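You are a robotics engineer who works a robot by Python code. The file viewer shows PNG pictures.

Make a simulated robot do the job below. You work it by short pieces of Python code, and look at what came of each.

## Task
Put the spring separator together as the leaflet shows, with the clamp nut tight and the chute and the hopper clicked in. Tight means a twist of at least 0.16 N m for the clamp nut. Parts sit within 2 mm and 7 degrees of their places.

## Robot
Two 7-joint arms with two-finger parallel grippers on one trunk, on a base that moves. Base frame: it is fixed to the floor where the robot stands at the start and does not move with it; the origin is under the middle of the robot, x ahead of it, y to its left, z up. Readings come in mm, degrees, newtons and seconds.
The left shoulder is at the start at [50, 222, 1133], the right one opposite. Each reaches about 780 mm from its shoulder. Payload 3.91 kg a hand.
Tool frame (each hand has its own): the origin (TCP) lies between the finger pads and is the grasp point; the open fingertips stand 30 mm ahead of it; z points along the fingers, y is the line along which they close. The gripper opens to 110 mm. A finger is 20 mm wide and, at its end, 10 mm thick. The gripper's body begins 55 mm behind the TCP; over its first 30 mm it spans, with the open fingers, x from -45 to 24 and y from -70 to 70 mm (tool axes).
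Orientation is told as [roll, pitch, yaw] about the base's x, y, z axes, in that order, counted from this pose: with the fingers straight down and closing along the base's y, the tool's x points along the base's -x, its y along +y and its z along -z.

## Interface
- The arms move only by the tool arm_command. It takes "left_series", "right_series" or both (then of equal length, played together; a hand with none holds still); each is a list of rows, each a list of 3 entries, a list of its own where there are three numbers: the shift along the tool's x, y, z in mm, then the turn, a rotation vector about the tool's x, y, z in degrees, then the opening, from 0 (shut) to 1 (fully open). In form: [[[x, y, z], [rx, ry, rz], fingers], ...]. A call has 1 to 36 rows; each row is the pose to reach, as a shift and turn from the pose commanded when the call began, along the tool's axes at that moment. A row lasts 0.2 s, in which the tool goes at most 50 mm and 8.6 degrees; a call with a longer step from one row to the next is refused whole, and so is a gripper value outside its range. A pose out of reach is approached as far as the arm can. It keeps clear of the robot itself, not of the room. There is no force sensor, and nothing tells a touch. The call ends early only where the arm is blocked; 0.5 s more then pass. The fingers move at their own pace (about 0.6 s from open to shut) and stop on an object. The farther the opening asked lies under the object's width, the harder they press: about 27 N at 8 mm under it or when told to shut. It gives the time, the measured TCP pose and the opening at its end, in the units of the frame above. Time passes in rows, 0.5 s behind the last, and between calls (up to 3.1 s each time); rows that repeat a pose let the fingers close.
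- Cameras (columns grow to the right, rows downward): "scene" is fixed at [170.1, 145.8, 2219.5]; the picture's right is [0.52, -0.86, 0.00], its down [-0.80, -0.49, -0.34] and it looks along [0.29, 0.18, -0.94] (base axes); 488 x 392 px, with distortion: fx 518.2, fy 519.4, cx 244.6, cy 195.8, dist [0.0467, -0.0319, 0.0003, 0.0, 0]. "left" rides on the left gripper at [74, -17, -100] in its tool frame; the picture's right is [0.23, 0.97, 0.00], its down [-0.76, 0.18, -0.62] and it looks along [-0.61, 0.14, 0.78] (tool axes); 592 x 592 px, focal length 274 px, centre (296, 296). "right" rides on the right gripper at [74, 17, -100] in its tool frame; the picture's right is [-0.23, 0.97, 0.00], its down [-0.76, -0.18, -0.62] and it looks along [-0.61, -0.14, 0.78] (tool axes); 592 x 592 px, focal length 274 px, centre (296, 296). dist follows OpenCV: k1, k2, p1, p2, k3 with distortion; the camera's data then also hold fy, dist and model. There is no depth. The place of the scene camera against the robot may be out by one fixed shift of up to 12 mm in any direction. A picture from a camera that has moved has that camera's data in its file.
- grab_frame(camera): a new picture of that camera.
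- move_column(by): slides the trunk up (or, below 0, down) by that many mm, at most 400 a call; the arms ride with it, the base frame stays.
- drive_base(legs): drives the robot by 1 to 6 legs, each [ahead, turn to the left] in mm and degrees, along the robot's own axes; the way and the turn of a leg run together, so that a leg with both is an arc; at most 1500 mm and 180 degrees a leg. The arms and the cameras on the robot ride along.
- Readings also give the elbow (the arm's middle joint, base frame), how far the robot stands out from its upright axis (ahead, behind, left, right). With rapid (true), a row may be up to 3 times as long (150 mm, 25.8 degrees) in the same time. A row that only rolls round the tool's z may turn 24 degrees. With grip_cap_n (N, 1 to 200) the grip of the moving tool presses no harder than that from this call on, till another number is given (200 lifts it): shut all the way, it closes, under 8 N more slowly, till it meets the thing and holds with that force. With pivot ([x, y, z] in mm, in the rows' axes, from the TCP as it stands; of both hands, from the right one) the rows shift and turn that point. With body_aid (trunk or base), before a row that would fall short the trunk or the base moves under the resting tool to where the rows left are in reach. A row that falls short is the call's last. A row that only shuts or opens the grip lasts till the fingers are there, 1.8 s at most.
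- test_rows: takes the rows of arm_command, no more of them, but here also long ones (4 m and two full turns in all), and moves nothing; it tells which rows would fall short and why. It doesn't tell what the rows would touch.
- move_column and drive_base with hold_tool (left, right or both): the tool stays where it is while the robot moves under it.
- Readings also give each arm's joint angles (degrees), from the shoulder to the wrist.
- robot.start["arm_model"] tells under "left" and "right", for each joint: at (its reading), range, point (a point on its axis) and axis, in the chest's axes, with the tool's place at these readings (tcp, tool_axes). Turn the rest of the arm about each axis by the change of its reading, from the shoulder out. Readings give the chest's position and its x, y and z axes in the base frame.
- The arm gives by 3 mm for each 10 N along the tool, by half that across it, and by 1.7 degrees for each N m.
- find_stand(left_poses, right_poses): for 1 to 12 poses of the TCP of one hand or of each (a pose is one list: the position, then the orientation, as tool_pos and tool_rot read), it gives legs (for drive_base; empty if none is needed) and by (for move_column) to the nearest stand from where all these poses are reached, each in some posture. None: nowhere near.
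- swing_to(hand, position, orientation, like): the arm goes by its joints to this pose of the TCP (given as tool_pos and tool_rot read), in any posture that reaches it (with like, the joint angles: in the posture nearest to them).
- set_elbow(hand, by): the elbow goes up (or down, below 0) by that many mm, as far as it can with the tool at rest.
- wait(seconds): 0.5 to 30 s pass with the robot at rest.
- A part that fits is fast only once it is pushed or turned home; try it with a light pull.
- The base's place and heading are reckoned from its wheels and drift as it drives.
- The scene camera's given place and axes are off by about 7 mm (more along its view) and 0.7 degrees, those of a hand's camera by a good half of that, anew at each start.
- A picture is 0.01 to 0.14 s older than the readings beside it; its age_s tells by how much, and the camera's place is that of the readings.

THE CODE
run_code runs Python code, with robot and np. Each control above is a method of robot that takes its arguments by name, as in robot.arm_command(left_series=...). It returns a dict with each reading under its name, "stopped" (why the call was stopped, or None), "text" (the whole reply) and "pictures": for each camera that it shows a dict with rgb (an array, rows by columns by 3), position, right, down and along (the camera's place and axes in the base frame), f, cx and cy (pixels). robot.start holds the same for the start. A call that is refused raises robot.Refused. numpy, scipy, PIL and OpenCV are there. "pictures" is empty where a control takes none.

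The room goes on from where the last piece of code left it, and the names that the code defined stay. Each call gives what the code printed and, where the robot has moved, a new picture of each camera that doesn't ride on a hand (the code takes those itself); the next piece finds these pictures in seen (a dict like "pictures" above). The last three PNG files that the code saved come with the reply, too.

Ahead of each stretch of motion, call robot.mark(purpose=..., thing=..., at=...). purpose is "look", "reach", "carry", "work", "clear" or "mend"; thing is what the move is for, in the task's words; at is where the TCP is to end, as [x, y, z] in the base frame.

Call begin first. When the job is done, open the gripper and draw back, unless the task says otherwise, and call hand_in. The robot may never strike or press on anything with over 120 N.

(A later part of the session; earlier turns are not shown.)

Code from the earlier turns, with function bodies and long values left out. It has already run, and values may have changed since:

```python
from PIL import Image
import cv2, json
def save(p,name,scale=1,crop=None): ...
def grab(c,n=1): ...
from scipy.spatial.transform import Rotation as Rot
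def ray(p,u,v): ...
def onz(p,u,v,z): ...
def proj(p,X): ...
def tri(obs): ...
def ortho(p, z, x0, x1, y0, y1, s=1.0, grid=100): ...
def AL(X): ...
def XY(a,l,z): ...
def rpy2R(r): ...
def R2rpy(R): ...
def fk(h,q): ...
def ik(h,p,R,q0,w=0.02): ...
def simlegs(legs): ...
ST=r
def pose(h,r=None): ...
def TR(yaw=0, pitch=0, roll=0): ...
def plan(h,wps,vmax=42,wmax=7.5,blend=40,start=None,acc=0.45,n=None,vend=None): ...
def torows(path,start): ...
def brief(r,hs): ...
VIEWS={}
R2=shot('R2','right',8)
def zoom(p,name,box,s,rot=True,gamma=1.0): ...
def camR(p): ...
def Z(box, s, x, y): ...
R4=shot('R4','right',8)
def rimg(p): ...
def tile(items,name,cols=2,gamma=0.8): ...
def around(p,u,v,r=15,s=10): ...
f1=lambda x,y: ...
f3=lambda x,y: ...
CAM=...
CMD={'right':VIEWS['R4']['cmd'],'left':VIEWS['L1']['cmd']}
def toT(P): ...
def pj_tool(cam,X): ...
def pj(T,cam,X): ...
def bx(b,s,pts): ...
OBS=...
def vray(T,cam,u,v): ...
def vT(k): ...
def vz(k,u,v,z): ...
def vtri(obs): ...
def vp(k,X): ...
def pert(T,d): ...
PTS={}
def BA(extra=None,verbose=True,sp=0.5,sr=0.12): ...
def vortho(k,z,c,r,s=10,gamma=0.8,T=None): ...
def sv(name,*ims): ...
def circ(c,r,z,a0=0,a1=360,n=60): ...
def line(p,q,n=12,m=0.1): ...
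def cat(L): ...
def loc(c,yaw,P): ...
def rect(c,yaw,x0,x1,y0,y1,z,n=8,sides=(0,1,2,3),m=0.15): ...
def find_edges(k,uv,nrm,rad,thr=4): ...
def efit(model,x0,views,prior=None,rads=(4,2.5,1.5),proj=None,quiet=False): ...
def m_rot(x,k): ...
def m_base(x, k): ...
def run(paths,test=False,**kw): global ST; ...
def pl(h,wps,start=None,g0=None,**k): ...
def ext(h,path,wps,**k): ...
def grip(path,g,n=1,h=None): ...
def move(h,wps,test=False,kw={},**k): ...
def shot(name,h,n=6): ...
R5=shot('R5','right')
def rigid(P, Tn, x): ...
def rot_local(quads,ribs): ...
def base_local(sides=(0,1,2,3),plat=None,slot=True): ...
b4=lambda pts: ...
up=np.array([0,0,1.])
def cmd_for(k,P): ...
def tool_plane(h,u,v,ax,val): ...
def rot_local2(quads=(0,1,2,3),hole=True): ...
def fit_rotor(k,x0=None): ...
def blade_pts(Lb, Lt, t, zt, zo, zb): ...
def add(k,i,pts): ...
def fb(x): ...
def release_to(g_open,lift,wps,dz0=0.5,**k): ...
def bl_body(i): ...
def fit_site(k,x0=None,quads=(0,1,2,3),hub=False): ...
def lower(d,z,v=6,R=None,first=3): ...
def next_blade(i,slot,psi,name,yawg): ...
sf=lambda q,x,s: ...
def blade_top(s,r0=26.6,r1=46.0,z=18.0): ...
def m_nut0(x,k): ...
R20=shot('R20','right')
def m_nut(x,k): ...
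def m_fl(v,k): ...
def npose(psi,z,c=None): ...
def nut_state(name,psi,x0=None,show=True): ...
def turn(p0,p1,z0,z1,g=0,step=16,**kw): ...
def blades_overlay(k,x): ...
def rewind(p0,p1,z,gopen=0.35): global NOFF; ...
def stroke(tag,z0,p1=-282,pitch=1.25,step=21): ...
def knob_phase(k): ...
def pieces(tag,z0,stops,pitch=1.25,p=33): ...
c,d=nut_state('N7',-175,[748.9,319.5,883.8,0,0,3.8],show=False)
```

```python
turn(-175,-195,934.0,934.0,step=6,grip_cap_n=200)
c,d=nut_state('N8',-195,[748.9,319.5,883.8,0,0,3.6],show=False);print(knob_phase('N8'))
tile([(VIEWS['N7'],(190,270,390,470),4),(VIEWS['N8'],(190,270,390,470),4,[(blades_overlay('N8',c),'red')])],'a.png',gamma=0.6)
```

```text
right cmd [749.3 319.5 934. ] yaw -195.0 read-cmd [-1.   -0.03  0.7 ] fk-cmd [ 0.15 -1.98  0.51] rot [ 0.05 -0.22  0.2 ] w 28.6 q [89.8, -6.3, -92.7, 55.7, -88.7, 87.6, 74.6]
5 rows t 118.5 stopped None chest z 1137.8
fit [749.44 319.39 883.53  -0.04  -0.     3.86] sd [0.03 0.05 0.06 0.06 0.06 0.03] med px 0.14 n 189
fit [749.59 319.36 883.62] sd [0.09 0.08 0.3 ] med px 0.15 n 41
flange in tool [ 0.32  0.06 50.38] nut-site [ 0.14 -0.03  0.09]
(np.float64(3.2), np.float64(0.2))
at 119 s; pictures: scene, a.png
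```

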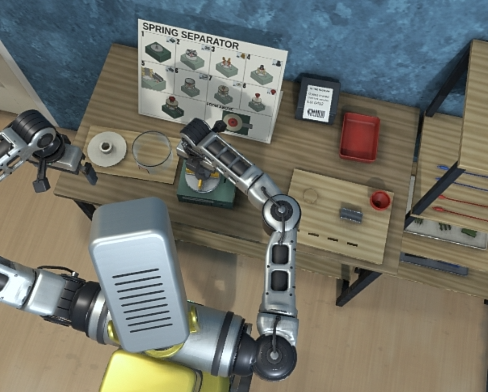

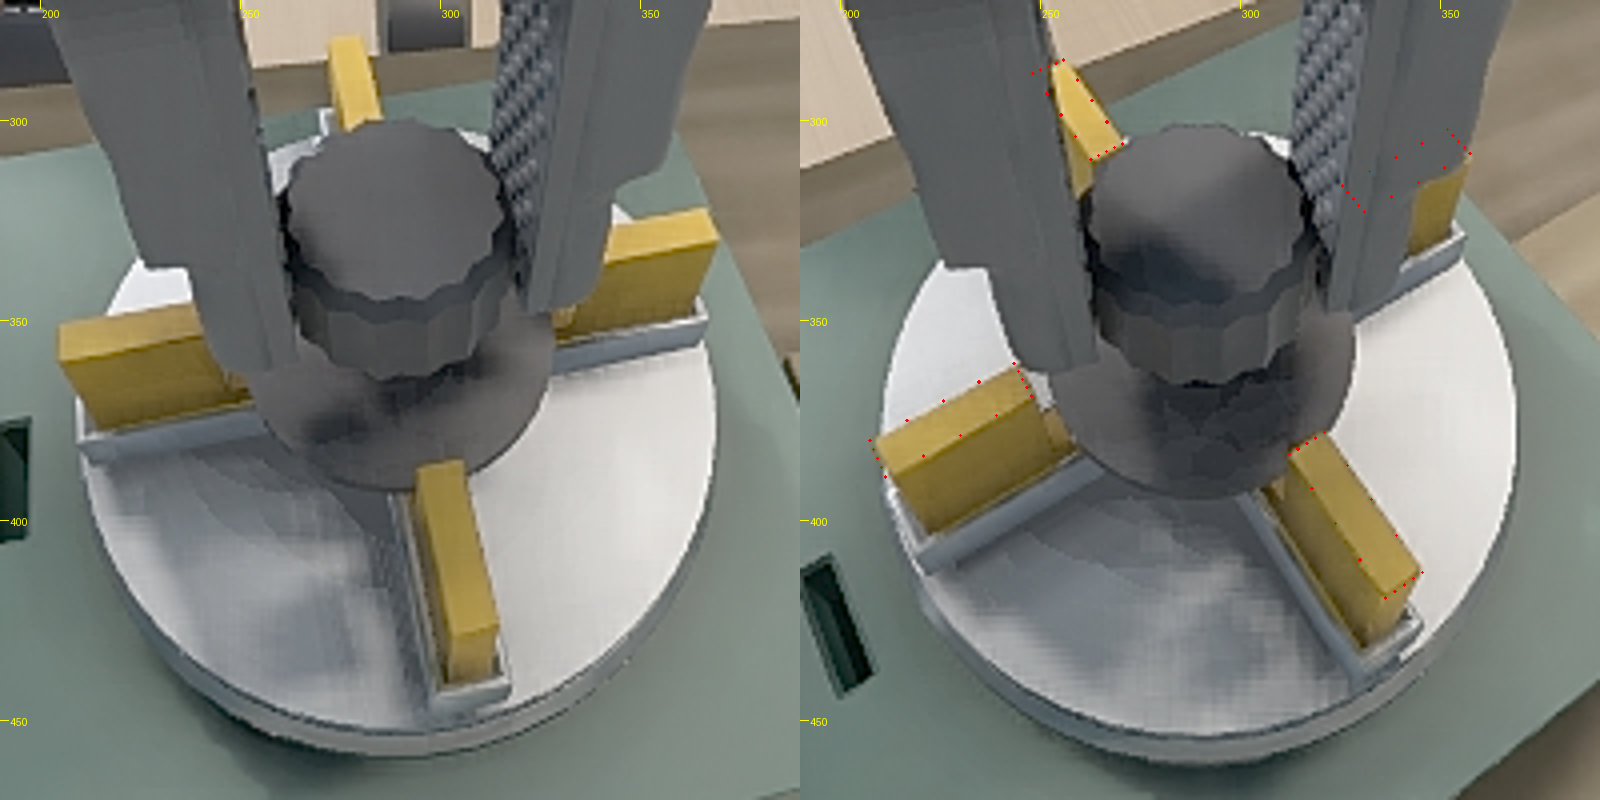

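```python
def finger_w(k):
    cam=CAM['right'];out=[]
    def f(v,kk):
        return line([10,v[0],v[1]-14],[10,v[0],v[1]],20,0)
    res=[]
    # outer silhouettes of both fingers, measured along image rows
    for (u0,v0,u1,v1) in [(205,277,222,325),(371,253,359,300)]:
        t=np.linspace(0,1,40)[:,None];uv=np.array([u0,v0])+t*np.array([u1-u0,v1-v0]);n=np.tile([1.,0],(40,1))
        e,ok=find_edges(k,uv,n,4);res.append(np.where(ok,e[:,0],np.nan))
    return np.array(res)
ref=finger_w('R24')
for k in ['R22','R23','R24','R25','R26','R27','R28','N3a','N3b','N4a','N4b1','N5a','N5b1','N5b2','N6','N7','N8']:
    d=np.nanmedian(finger_w(k)-ref,axis=1);print(k,VIEWS[k]['w'],d,round(d[1]-d[0],2))
tile([(VIEWS['N7'],(240,285,340,400),8),(VIEWS['N8'],(240,285,340,400),8)],'a.png',gamma=0.6)
```

```text
R22 27.9 [-0.01 -0.01] 0.0
R23 27.9 [-0. -0.] -0.0
R24 27.9 [0. 0.] 0.0
R25 28.1 [-0.11  1.02] 1.13
R26 28.1 [-0.05  0.07] 0.11
R27 29.0 [-1.15  1.01] 2.16
R28 29.0 [-1.11  1.  ] 2.11
N3a 28.3 [-0.18  0.15] 0.33
N3b 28.3 [-0.09  0.11] 0.2
N4a 28.7 [-1.14  1.01] 2.15
N4b1 28.7 [-1.13  0.94] 2.07
N5a 28.4 [-0.18  0.16] 0.33
N5b1 28.4 [-0.15  0.  ] 0.15
N5b2 28.5 [-0.74  0.44] 1.18
N6 28.6 [-1.06  0.95] 2.01
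N7 28.6 [-0.87  0.04] 0.9
N8 28.6 [-0.86  0.07] 0.93
at 119 s; pictures: a.png
```

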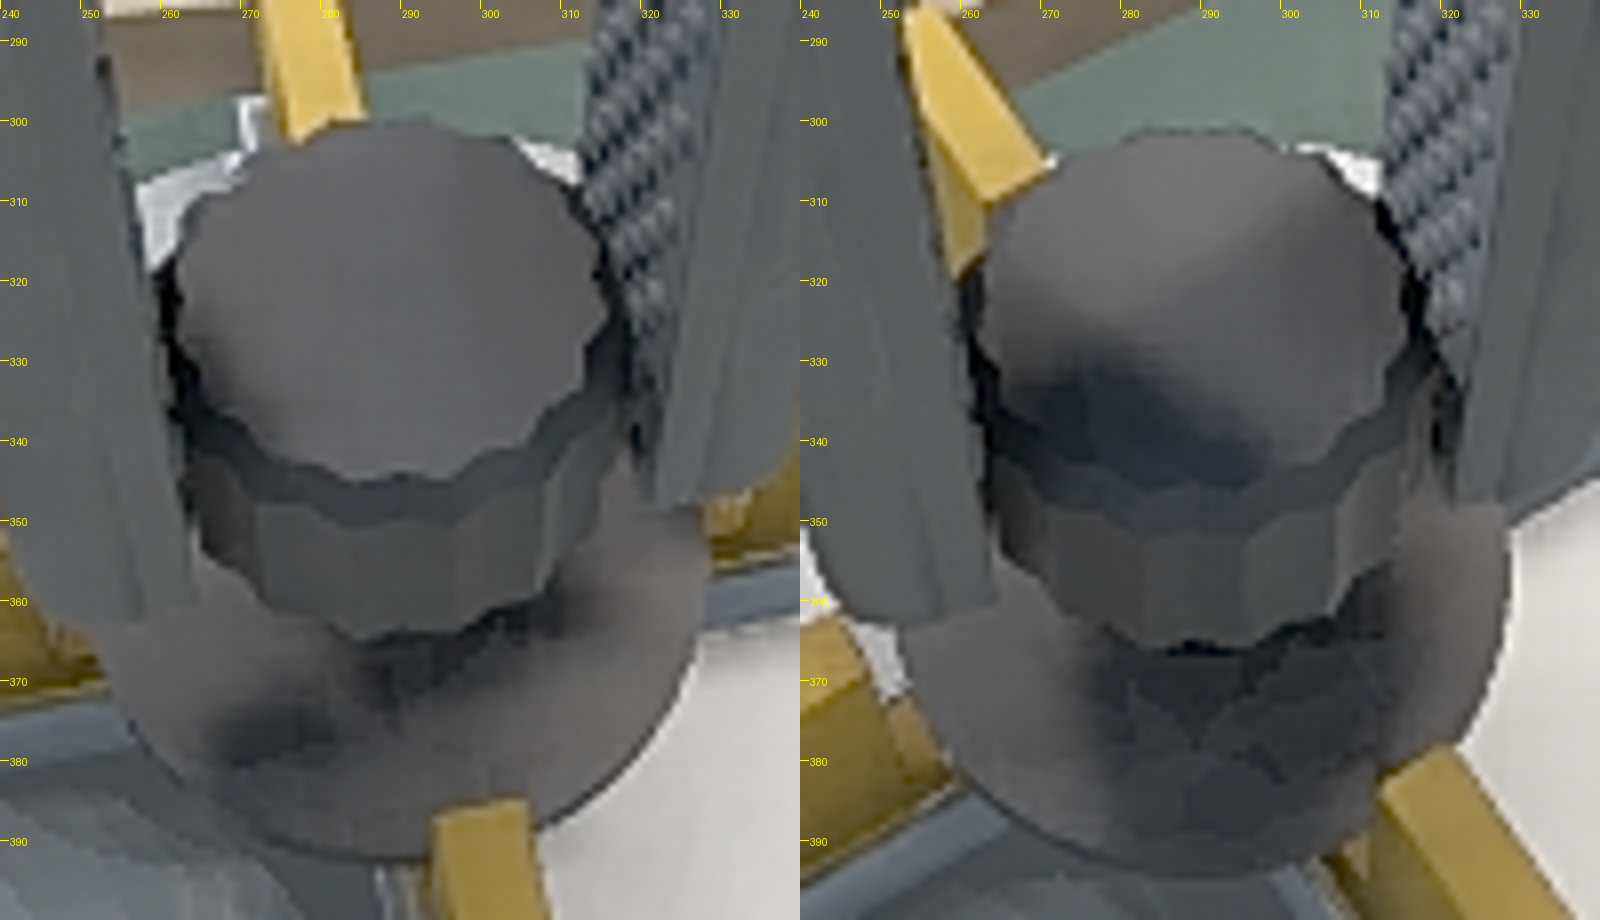

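```python
q0=ST['right_joint angles'];r0=ST['right_tool_rot']
run({'right':[(*CMD['right'],0.36)]})
c2,d2=nut_state('N9',-195,[749.3,319.5,883.8,0,0,4.0],show=False);print(knob_phase('N9'))
print('spring-back deg',c2[5]-c[5],'Nm',(c2[5]-c[5])/1.7,q0,ST['right_joint angles'],r0,ST['right_tool_rot'])
```

```text
right cmd [749.3 319.5 934. ] yaw -195.0 read-cmd [-0.44  0.74  1.4 ] fk-cmd [ 0.45 -1.44  0.67] rot [ 0.1  -0.03 -0.2 ] w 39.5 q [89.8, -6.5, -92.7, 55.3, -88.6, 87.6, 75.0]
1 rows t 119.8 stopped None chest z 1137.8
fit [749.49 318.39 882.97  -0.04  -0.05   4.36] sd [0.03 0.05 0.06 0.06 0.06 0.03] med px 0.13 n 196
fit [749.5  318.38 883.04] sd [0.17 0.13 0.67] med px 0.14 n 45
flange in tool [ 0.48  1.03 50.96] nut-site [ 0.01 -0.02  0.07]
(np.float64(-2.2), np.float64(0.36))
spring-back deg 0.49775192614872443 Nm 0.29279525067572026 [89.8, -6.3, -92.7, 55.7, -88.7, 87.6, 74.6] [89.8, -6.5, -92.7, 55.3, -88.6, 87.6, 75.0] [-0.1, 0.2, -177.3] [-0.1, 0.0, -177.7]
at 120 s; pictures: scene
```

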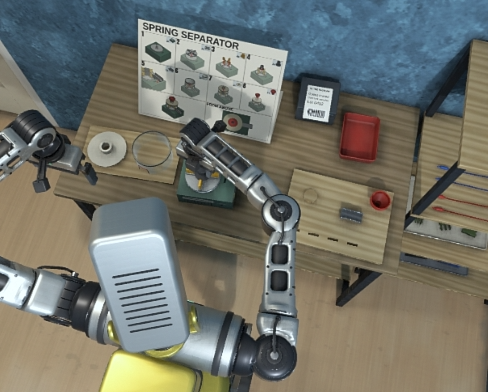

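```python
tile([(R5,(420,235,540,340),8),(R20,(135,265,245,335),8),(R4,(395,295,500,390),9),(VIEWS['R18g'],(20,315,190,525),4)],'a.png',gamma=0.7)
ims=[]
for k,x0 in [('R26',[748.89,319.06,881.44,0,0,3.99]),('R24',[748.97,319.15,880.74,0,0,4.56]),('R3',[750.6,319.05,883.4,0,0,3.96])]:
    T=vT(k);Rz=Rot.from_euler('z',x0[5],degrees=True).as_matrix();T2=(Rz.T@(T[0]-[x0[0],x0[1],x0[2]-23.7]),Rz.T@T[1])
    ims.append(vortho(k,0,(0,-63),15,20,T=T2,gamma=0.6))
sv('b.png',*ims)
tile([(R2,(160,425,195,455),20),(R2,(105,470,165,530),12)],'c.png')
```

```text
at 120 s; pictures: a.png, b.png, c.png
```

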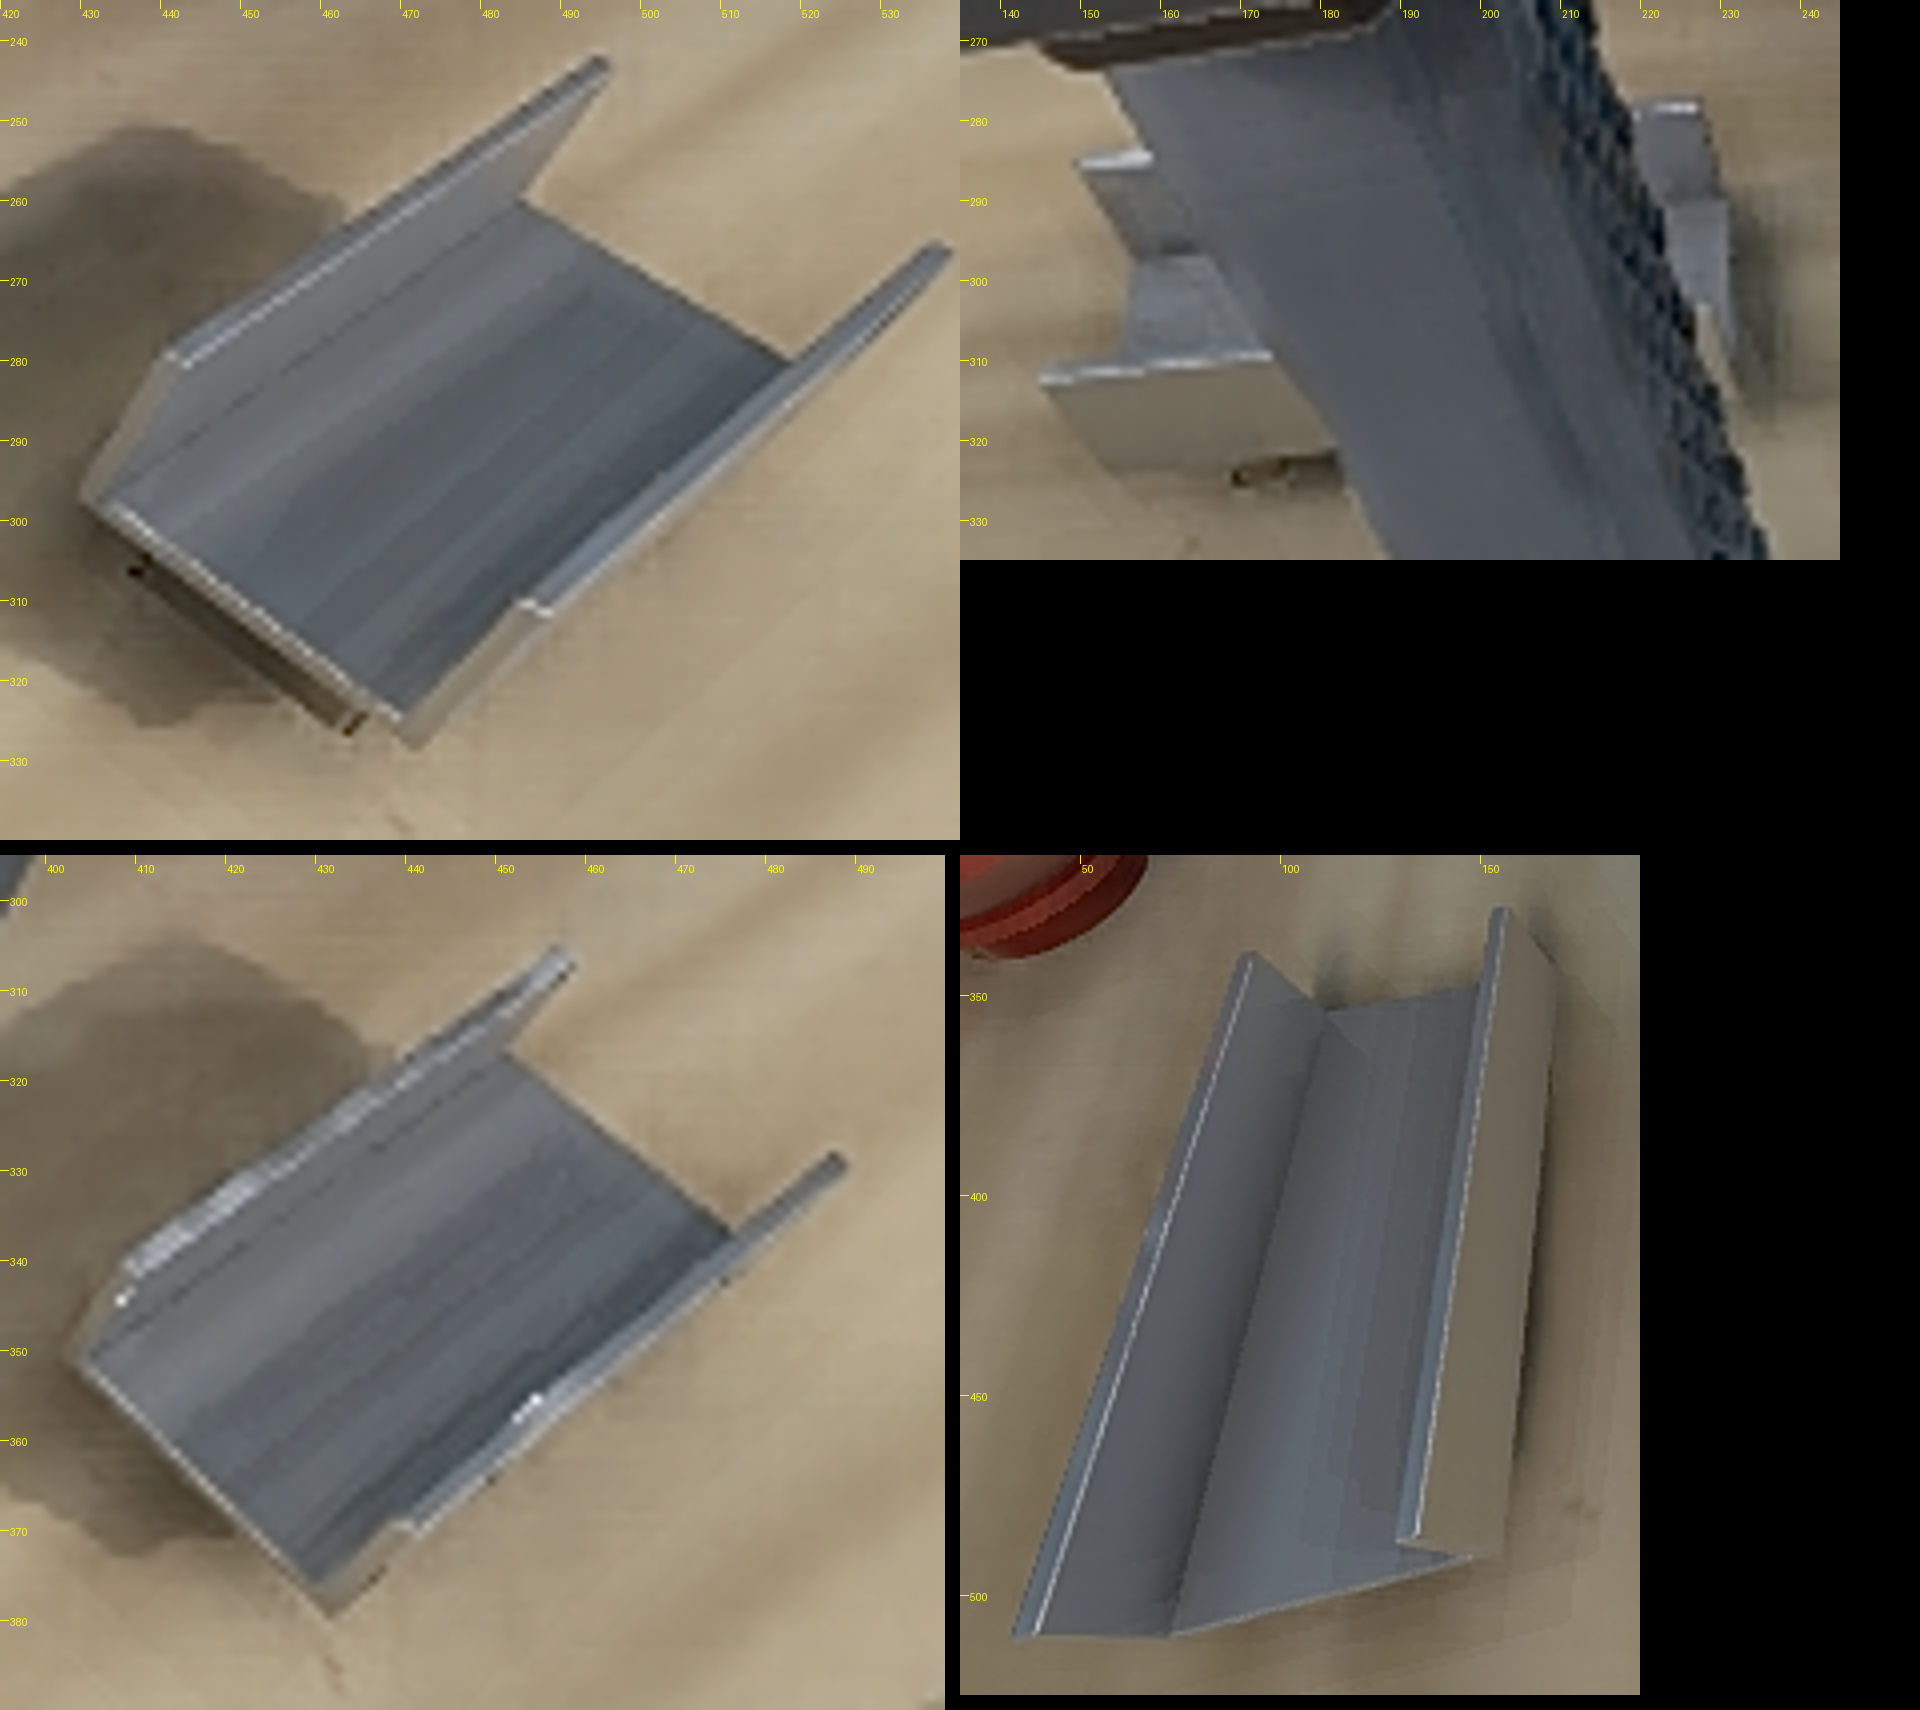

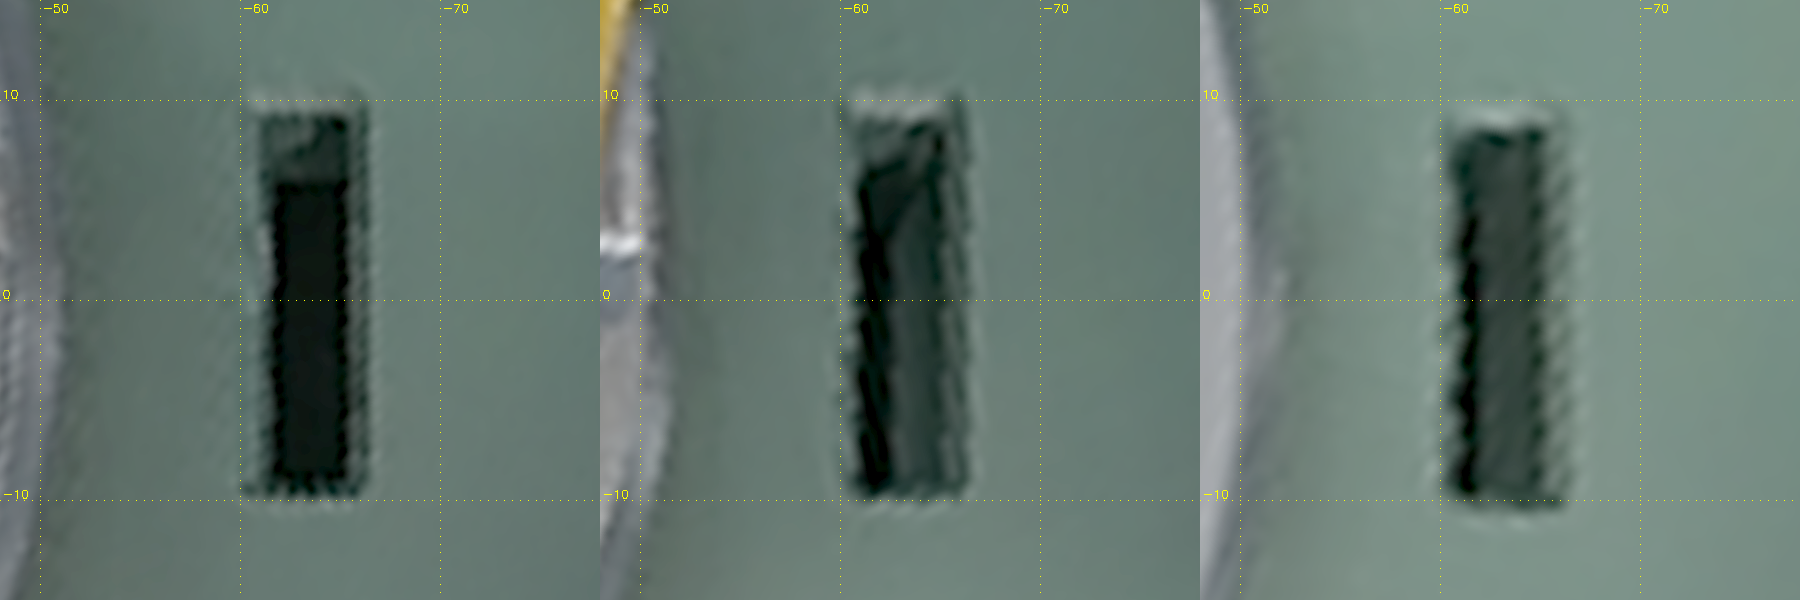

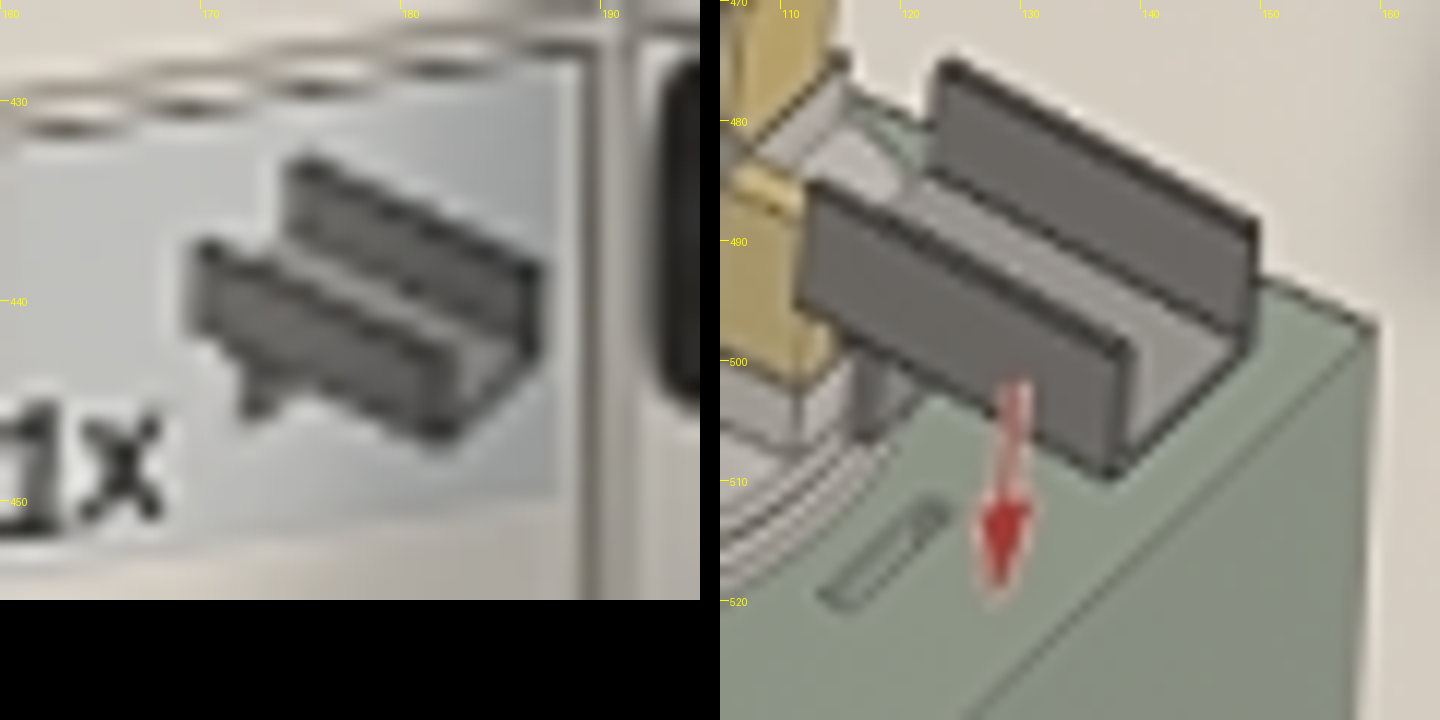

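```python
for n in ['c1','c2','c3','c4']:
    OBS['R1'].pop(n,None);OBS['R4'].pop(n,None)
def put(k,b,s,off,d): OBS.setdefault(k,{}).update({n:(b[0]+(x-off[0])/s,b[1]+(y-off[1])/s) for n,(x,y) in d.items()})
put('R5',(420,235),8,(0,0),dict(IFt=(178,358),OFt=(600,63),INt=(536,608),ONt=(940,248),OFf=(522,198),INb=(415,750),IFb=(78,492)))
put('R4',(395,295),9,(0,855),dict(IFt=(128,1270),OFt=(565,955),INt=(405,1528),ONt=(840,1160),OFf=(503,1050),INb=(332,1618),IFb=(65,1350)))
put('R18g',(20,315),4,(960,855),dict(IFt=(1024,1636),OFt=(1248,952),INt=(1407,1540),ONt=(1499,908),OFf=(1326,1011),INb=(1500,1558)))
put('R20',(135,265),8,(960,0),dict(IFt=(1077,162),INt=(1040,380),OFt=(1698,107),OFf=(1727,198),INb=(1110,472)))
OBS['R5']['rbBL']=(100+80/3,230+305/3);OBS['R20']['rbFR']=(356.4,416.2)
for k in ['R5','R18g','R20']: VIEWS[k]['sig']=1.6
CAMold={k:(v[0].copy(),v[1].copy()) for k,v in CAM.items()}
BA(verbose=False)
for n in ['IFt','OFt','INt','ONt','OFf','INb','IFb','rbBL','rbFR','rbFL']: print(n,PTS[n])
print('board slot edge',[vz('R5',420+x/8,235+y/8,810) for x,y in [(128,572),(348,737)]],vz('R20',135+(1232-960)/8,265+486/8,810))
```

```text
cost 31.9 camR [-1.19 -3.43 -0.28  0.12  0.1  -0.03] sd [0.46 0.29 0.68 0.1  0.14 0.07] camL [ 0.  0. -0.  0. -0.  0.] fg [-0.38  0.01  0.6 ]
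R1 [-0.14 -0.03  0.34 -0.15 -0.01 -0.06]
R3 [-0.51  0.06 -0.86  0.05  0.13  0.04]
R4 [ 0.13  0.21  0.37  0.01 -0.05 -0.09]
R8 [-0.13  0.11 -0.02  0.01  0.02  0.04]
R6 [ 0.41 -0.29  0.06  0.07 -0.08 -0.01]
R20 [ 0.09 -0.08  0.33  0.03  0.01 -0.01]
R5 [ 0.7  -0.41  0.94 -0.01 -0.05  0.08]
R18g [-0.18  0.32 -2.09 -0.02  0.13 -0.01]
IFt [755.42 -88.92 838.11]
OFt [ 753.96 -150.92  833.34]
INt [728.48 -88.09 838.05]
ONt [ 726.93 -149.91  833.76]
OFf [ 752.88 -150.9   818.81]
INb [727.81 -87.76 821.82]
IFb [756.74 -90.76 819.96]
rbBL [856.92  67.66 809.66]
rbFR [ 627.43 -224.79  809.88]
rbFL [637.06  74.79 810.71]
board slot edge [array([751.67, -96.62, 810.  ]), array([731.93, -96.27, 810.  ])] [732.34 -95.5  810.  ]
at 120 s; pictures: none, as the robot has not moved
```

```python
src=np.array([(208,1108),(475,1066),(472,1372),(158,1428)],np.float32)/2.5-0.5
dst=np.array([(0,0),(1400,0),(1400,1300),(0,1300)],np.float32)
H=cv2.getPerspectiveTransform(src,dst);im=cv2.warpPerspective(np.ascontiguousarray(rimg(R2)),H,(1400,1300),flags=cv2.INTER_CUBIC)
Image.fromarray((255*(im/255.)**0.8).astype(np.uint8)).save('a.png')
```

```text
at 120 s; pictures: a.png
```

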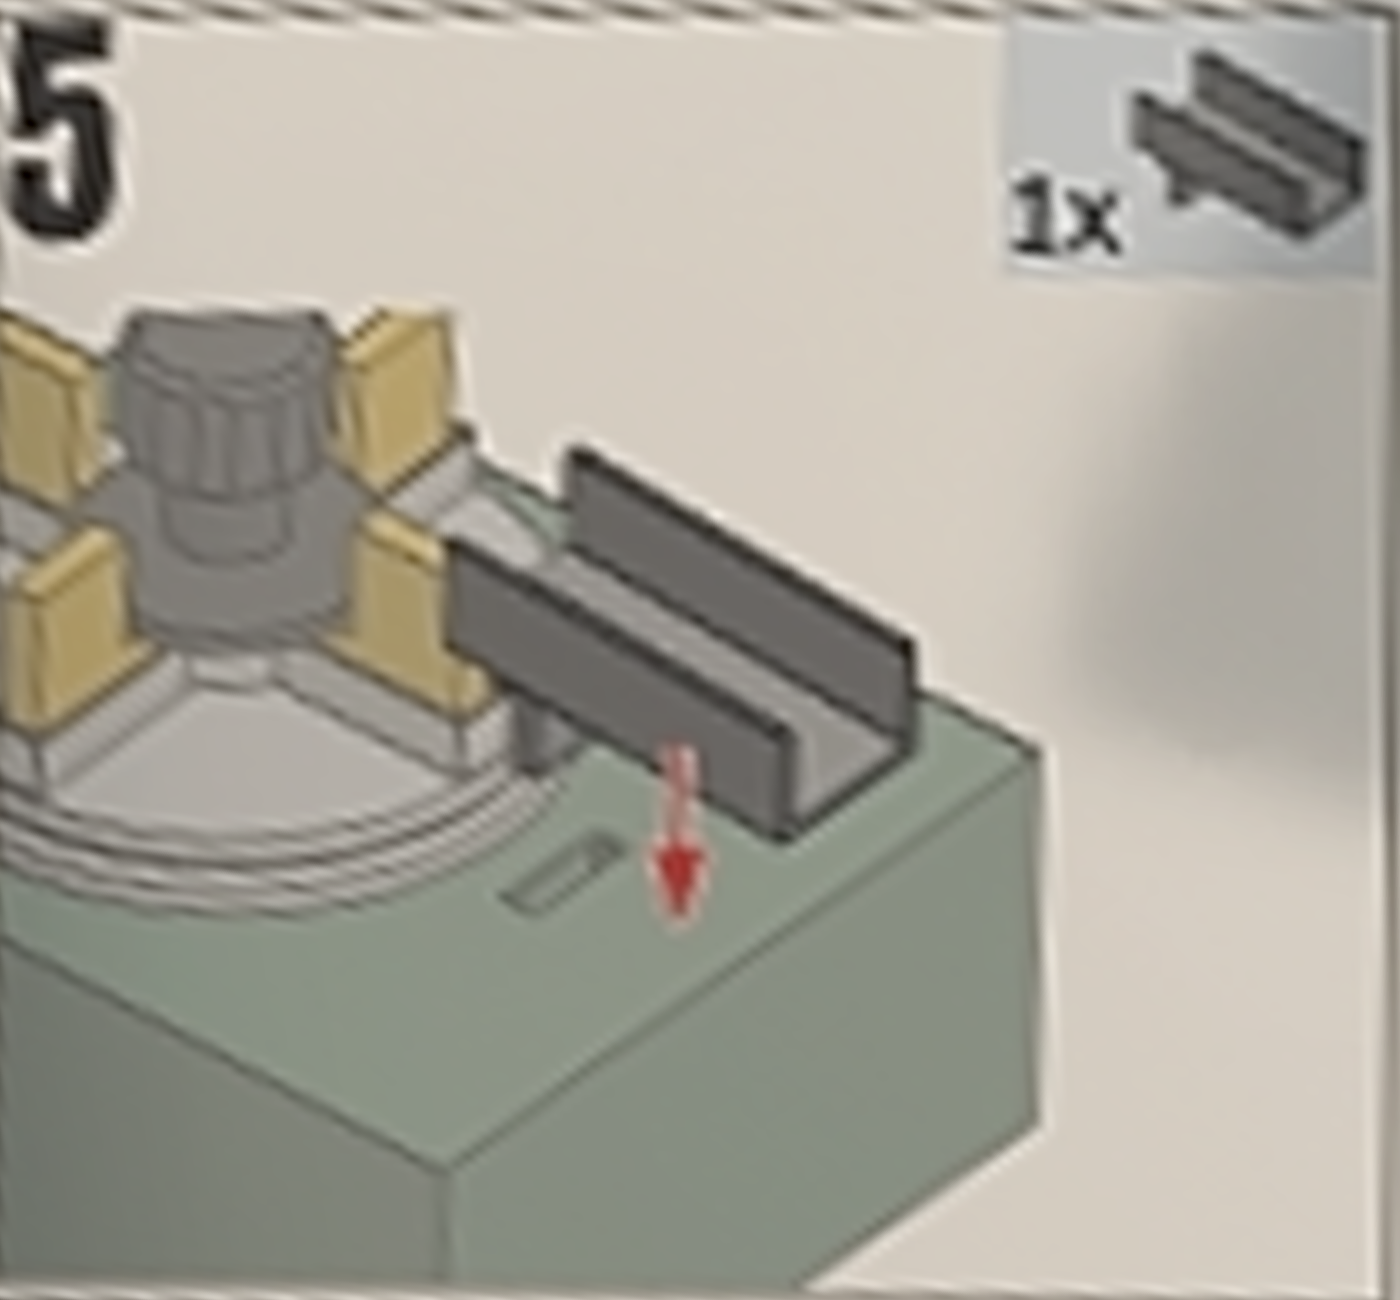

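```python
p0=CMD['right'][0]
robot.mark(purpose='reach',thing='chute',at=XY(741.6,-100.5,852.5).tolist())
move('right',[(p0+30*up,None,0.38,25),(XY(748,250,985),TR(-175),0.42),(XY(742,-80,950),TR(-91.4),0.45),(XY(741.6,-100.5,885),None,0.45,25)],blend=30)
R30=shot('R30','right');tile([(R30,(100,230,500,500),4)],'a.png',gamma=0.7)
```

```text
right cmd [ 741.6 -100.5  885. ] yaw -91.4 read-cmd [ 1.03 -0.07 -0.5 ] fk-cmd [ 0.49 -1.55 -0.45] rot [ 0.1 -0.   0. ] w 49.6 q [82.6, 54.1, -90.8, 79.8, -93.0, 82.5, -64.7]
20 rows t 124.2 stopped None chest z 1137.8
at 124 s; pictures: scene, a.png
```

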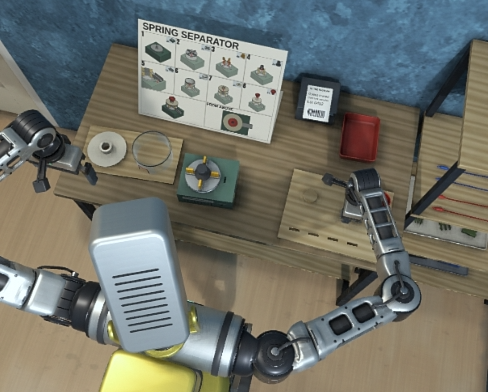

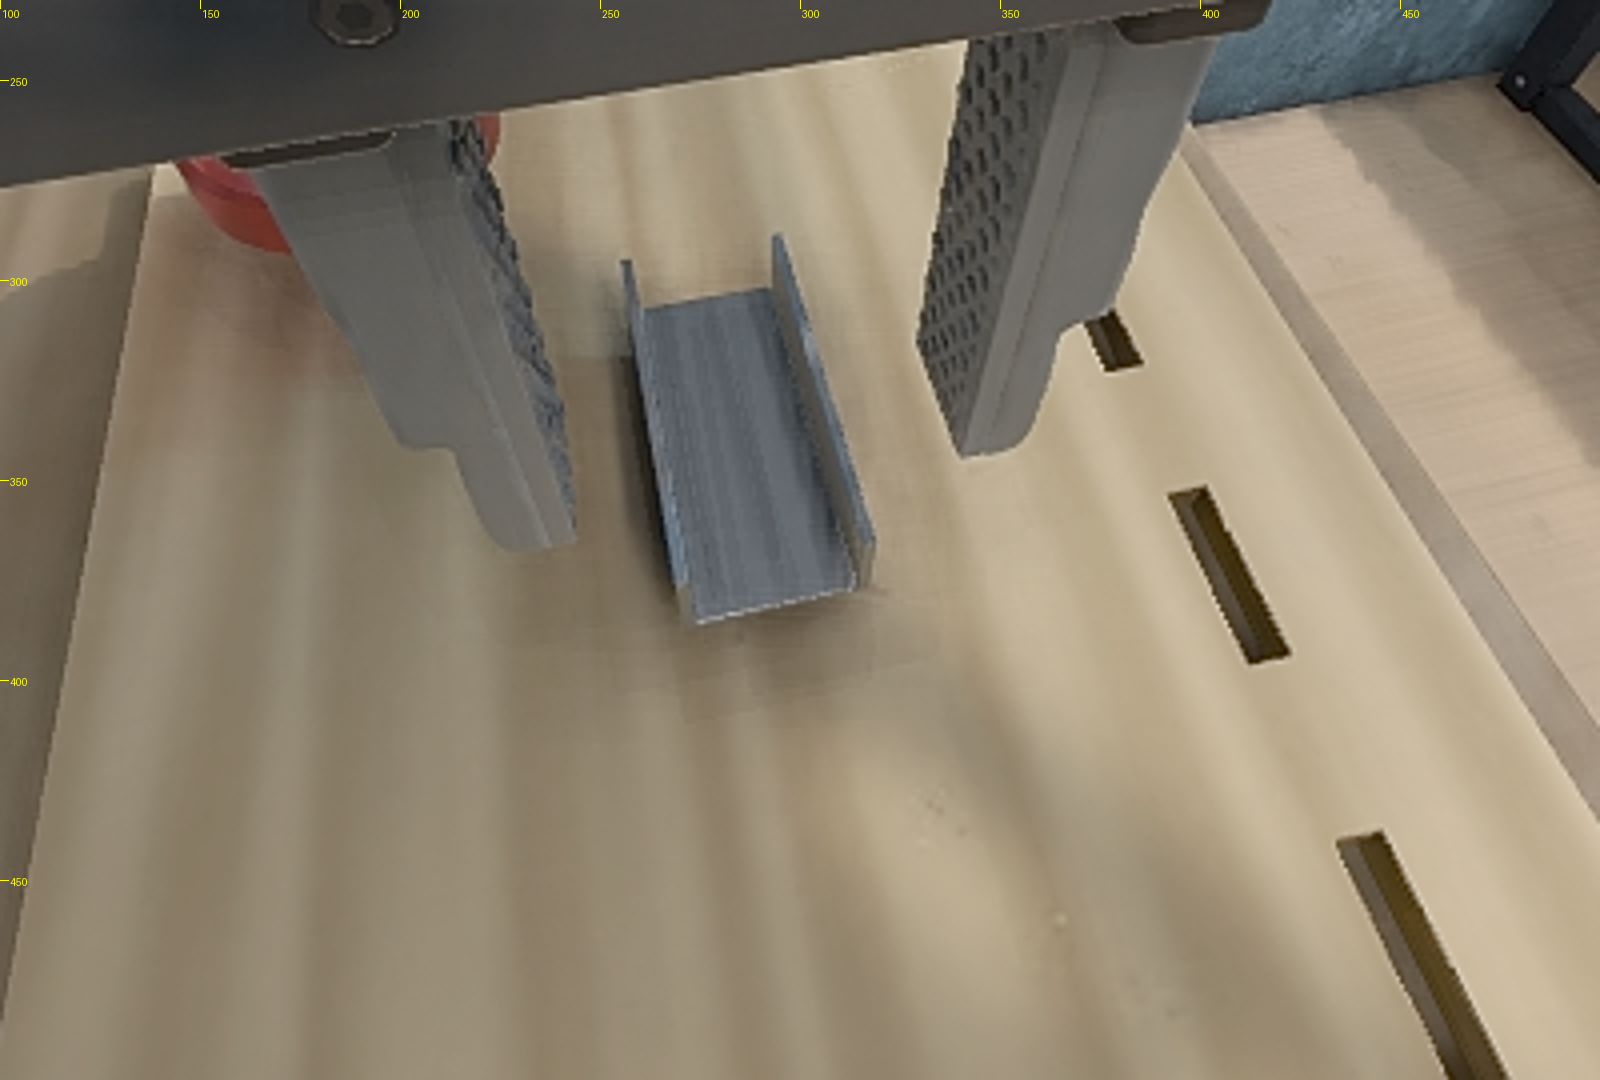

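```python
for n in ['IFt','OFt','INt','ONt','OFf','INb']: print(n,vp('R30',PTS[n]))
tile([(R30,(245,280,330,395),10,[(vp('R30',np.array([PTS[n] for n in ['IFt','OFt','INt','ONt','OFf','INb']])),'red')])],'b.png',gamma=0.7)
m=(vz('R30',270.4,376.2,838.1)+vz('R30',317.4,365.0,838.1))/2;o=(vz('R30',256.6,294.9,833.5)+vz('R30',294.4,288.4,833.5))/2
yaw=np.degrees(np.arctan2(*(o-m)[[1,0]]));print(m,o,yaw)
c=m+(o-m)/np.linalg.norm(o-m)*11.5;g=XY(c[0],c[1],852.5);print(c)
assert abs(c[0]-741.6)<3 and abs(c[1]+100)<3
path=pl('right',[(g+16*up,TR(yaw),0.4),(g,None,0.38,12)])
run({'right':grip(path,0,2)})
R31=shot('R31','right');tile([(R31,(220,240,360,380),8)],'a.png',gamma=0.7)
```

```text
IFt [[270.6  377.06]]
OFt [[256.05 296.97]]
INt [[317.4  367.05]]
ONt [[293.5  290.33]]
OFf [[259.65 308.72]]
INb [[316.91 378.33]]
[741.78 -89.35 838.1 ] [ 739.54 -152.13  833.5 ] -92.0407936754168
[ 741.37 -100.81  837.26]
right cmd [ 741.37 -100.81  852.5 ] yaw -92.0 read-cmd [-0.6  -0.01 -0.2 ] fk-cmd [ 0.56 -1.03 -0.17] rot [-0.   -0.1   0.14] w 27.7 q [79.1, 53.0, -91.5, 78.0, -94.3, 78.7, -64.7]
5 rows t 125.8 stopped None chest z 1137.8
at 126 s; pictures: scene, b.png, a.png
```

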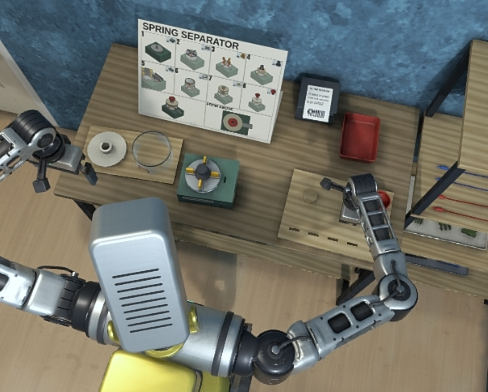

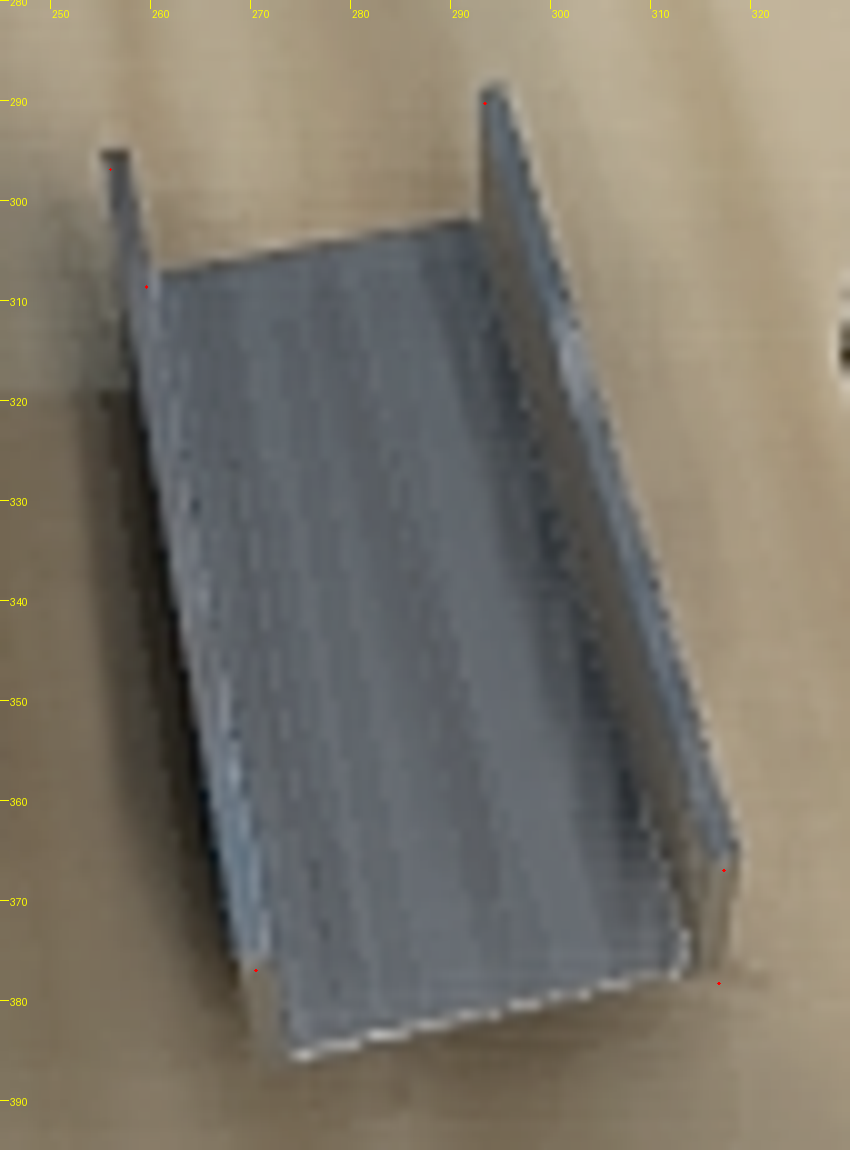

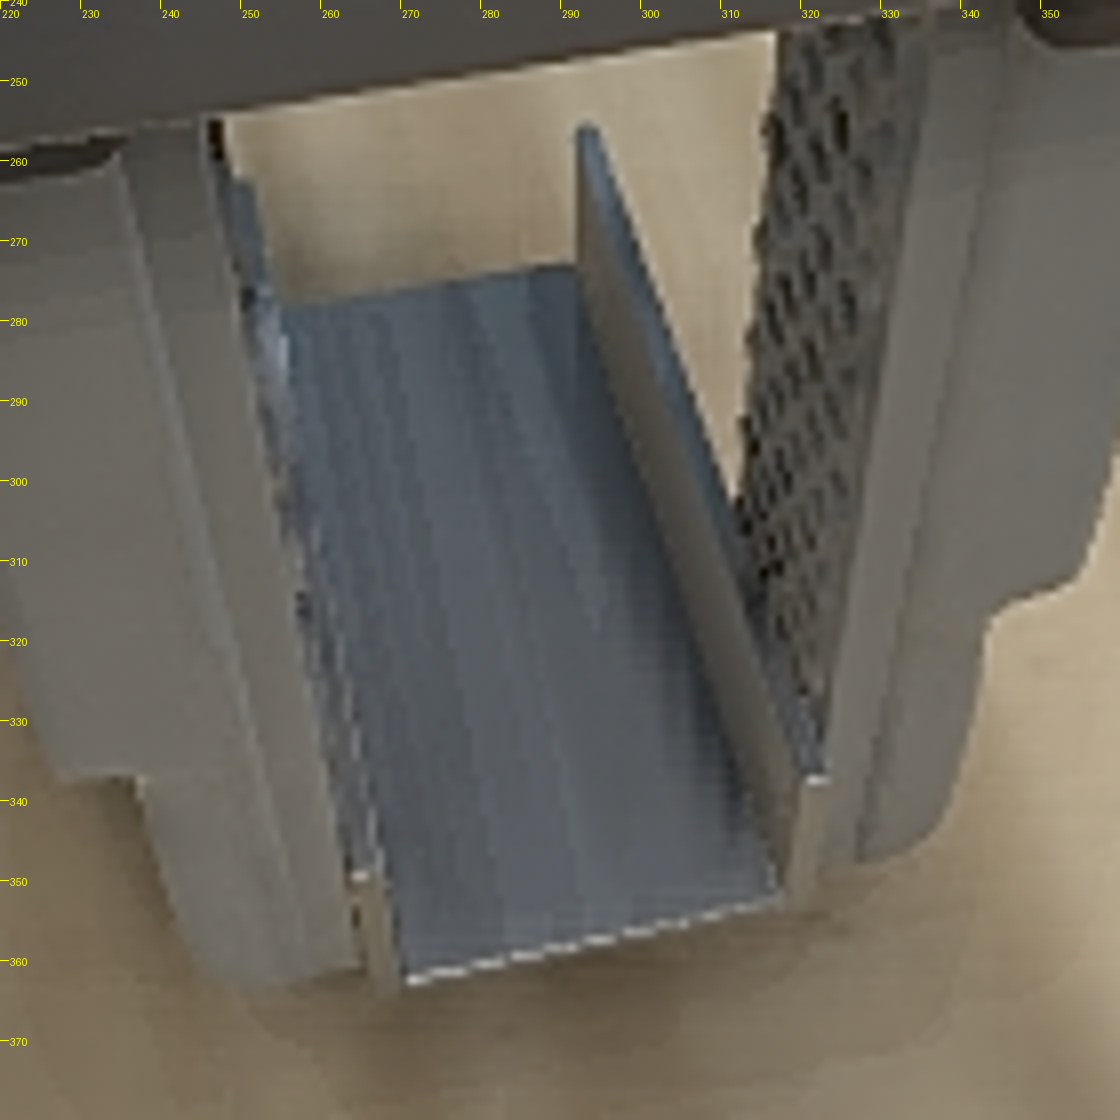

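```python
SP=np.array([749.3,319.3])
tgt=loc(SP,4.15-90,[63.3+1.7,0,0])[:2]
robot.mark(purpose='carry',thing='chute',at=XY(*tgt,899).tolist())
move('right',[(g+15*up,None,0,12),(g+62*up,None,0,30)])
R32=shot('R32','right')
move('right',[(g+82*up+XY(0,10,0),None,0),(XY(tgt[0],tgt[1]-25,940),TR(4.15-90),0),(XY(*tgt,914),None,0,18)],blend=25)
R33=shot('R33','right')
tile([(R32,(220,240,360,440),6),(R33,(220,240,360,440),6)],'a.png',gamma=0.7)
```

```text
right cmd [ 741.37 -100.81  914.5 ] yaw -92.0 read-cmd [-0.29 -0.    0.4 ] fk-cmd [ 0.64 -1.59  0.66] rot [-0.   -0.1   0.14] w 27.7 q [85.1, 54.7, -88.8, 80.8, -92.3, 86.8, -64.0]
5 rows t 127.2 stopped None chest z 1137.8
right cmd [754.   254.47 914.  ] yaw -85.8 read-cmd [-0.46  1.48 -1.8 ] fk-cmd [ 0.98 -1.44 -0.46] rot [ 0.    0.   -0.15] w 27.7 q [85.7, 5.5, -90.1, 66.4, -93.8, 87.8, -34.9]
12 rows t 129.9 stopped None chest z 1138.2
at 130 s; pictures: scene, a.png
```

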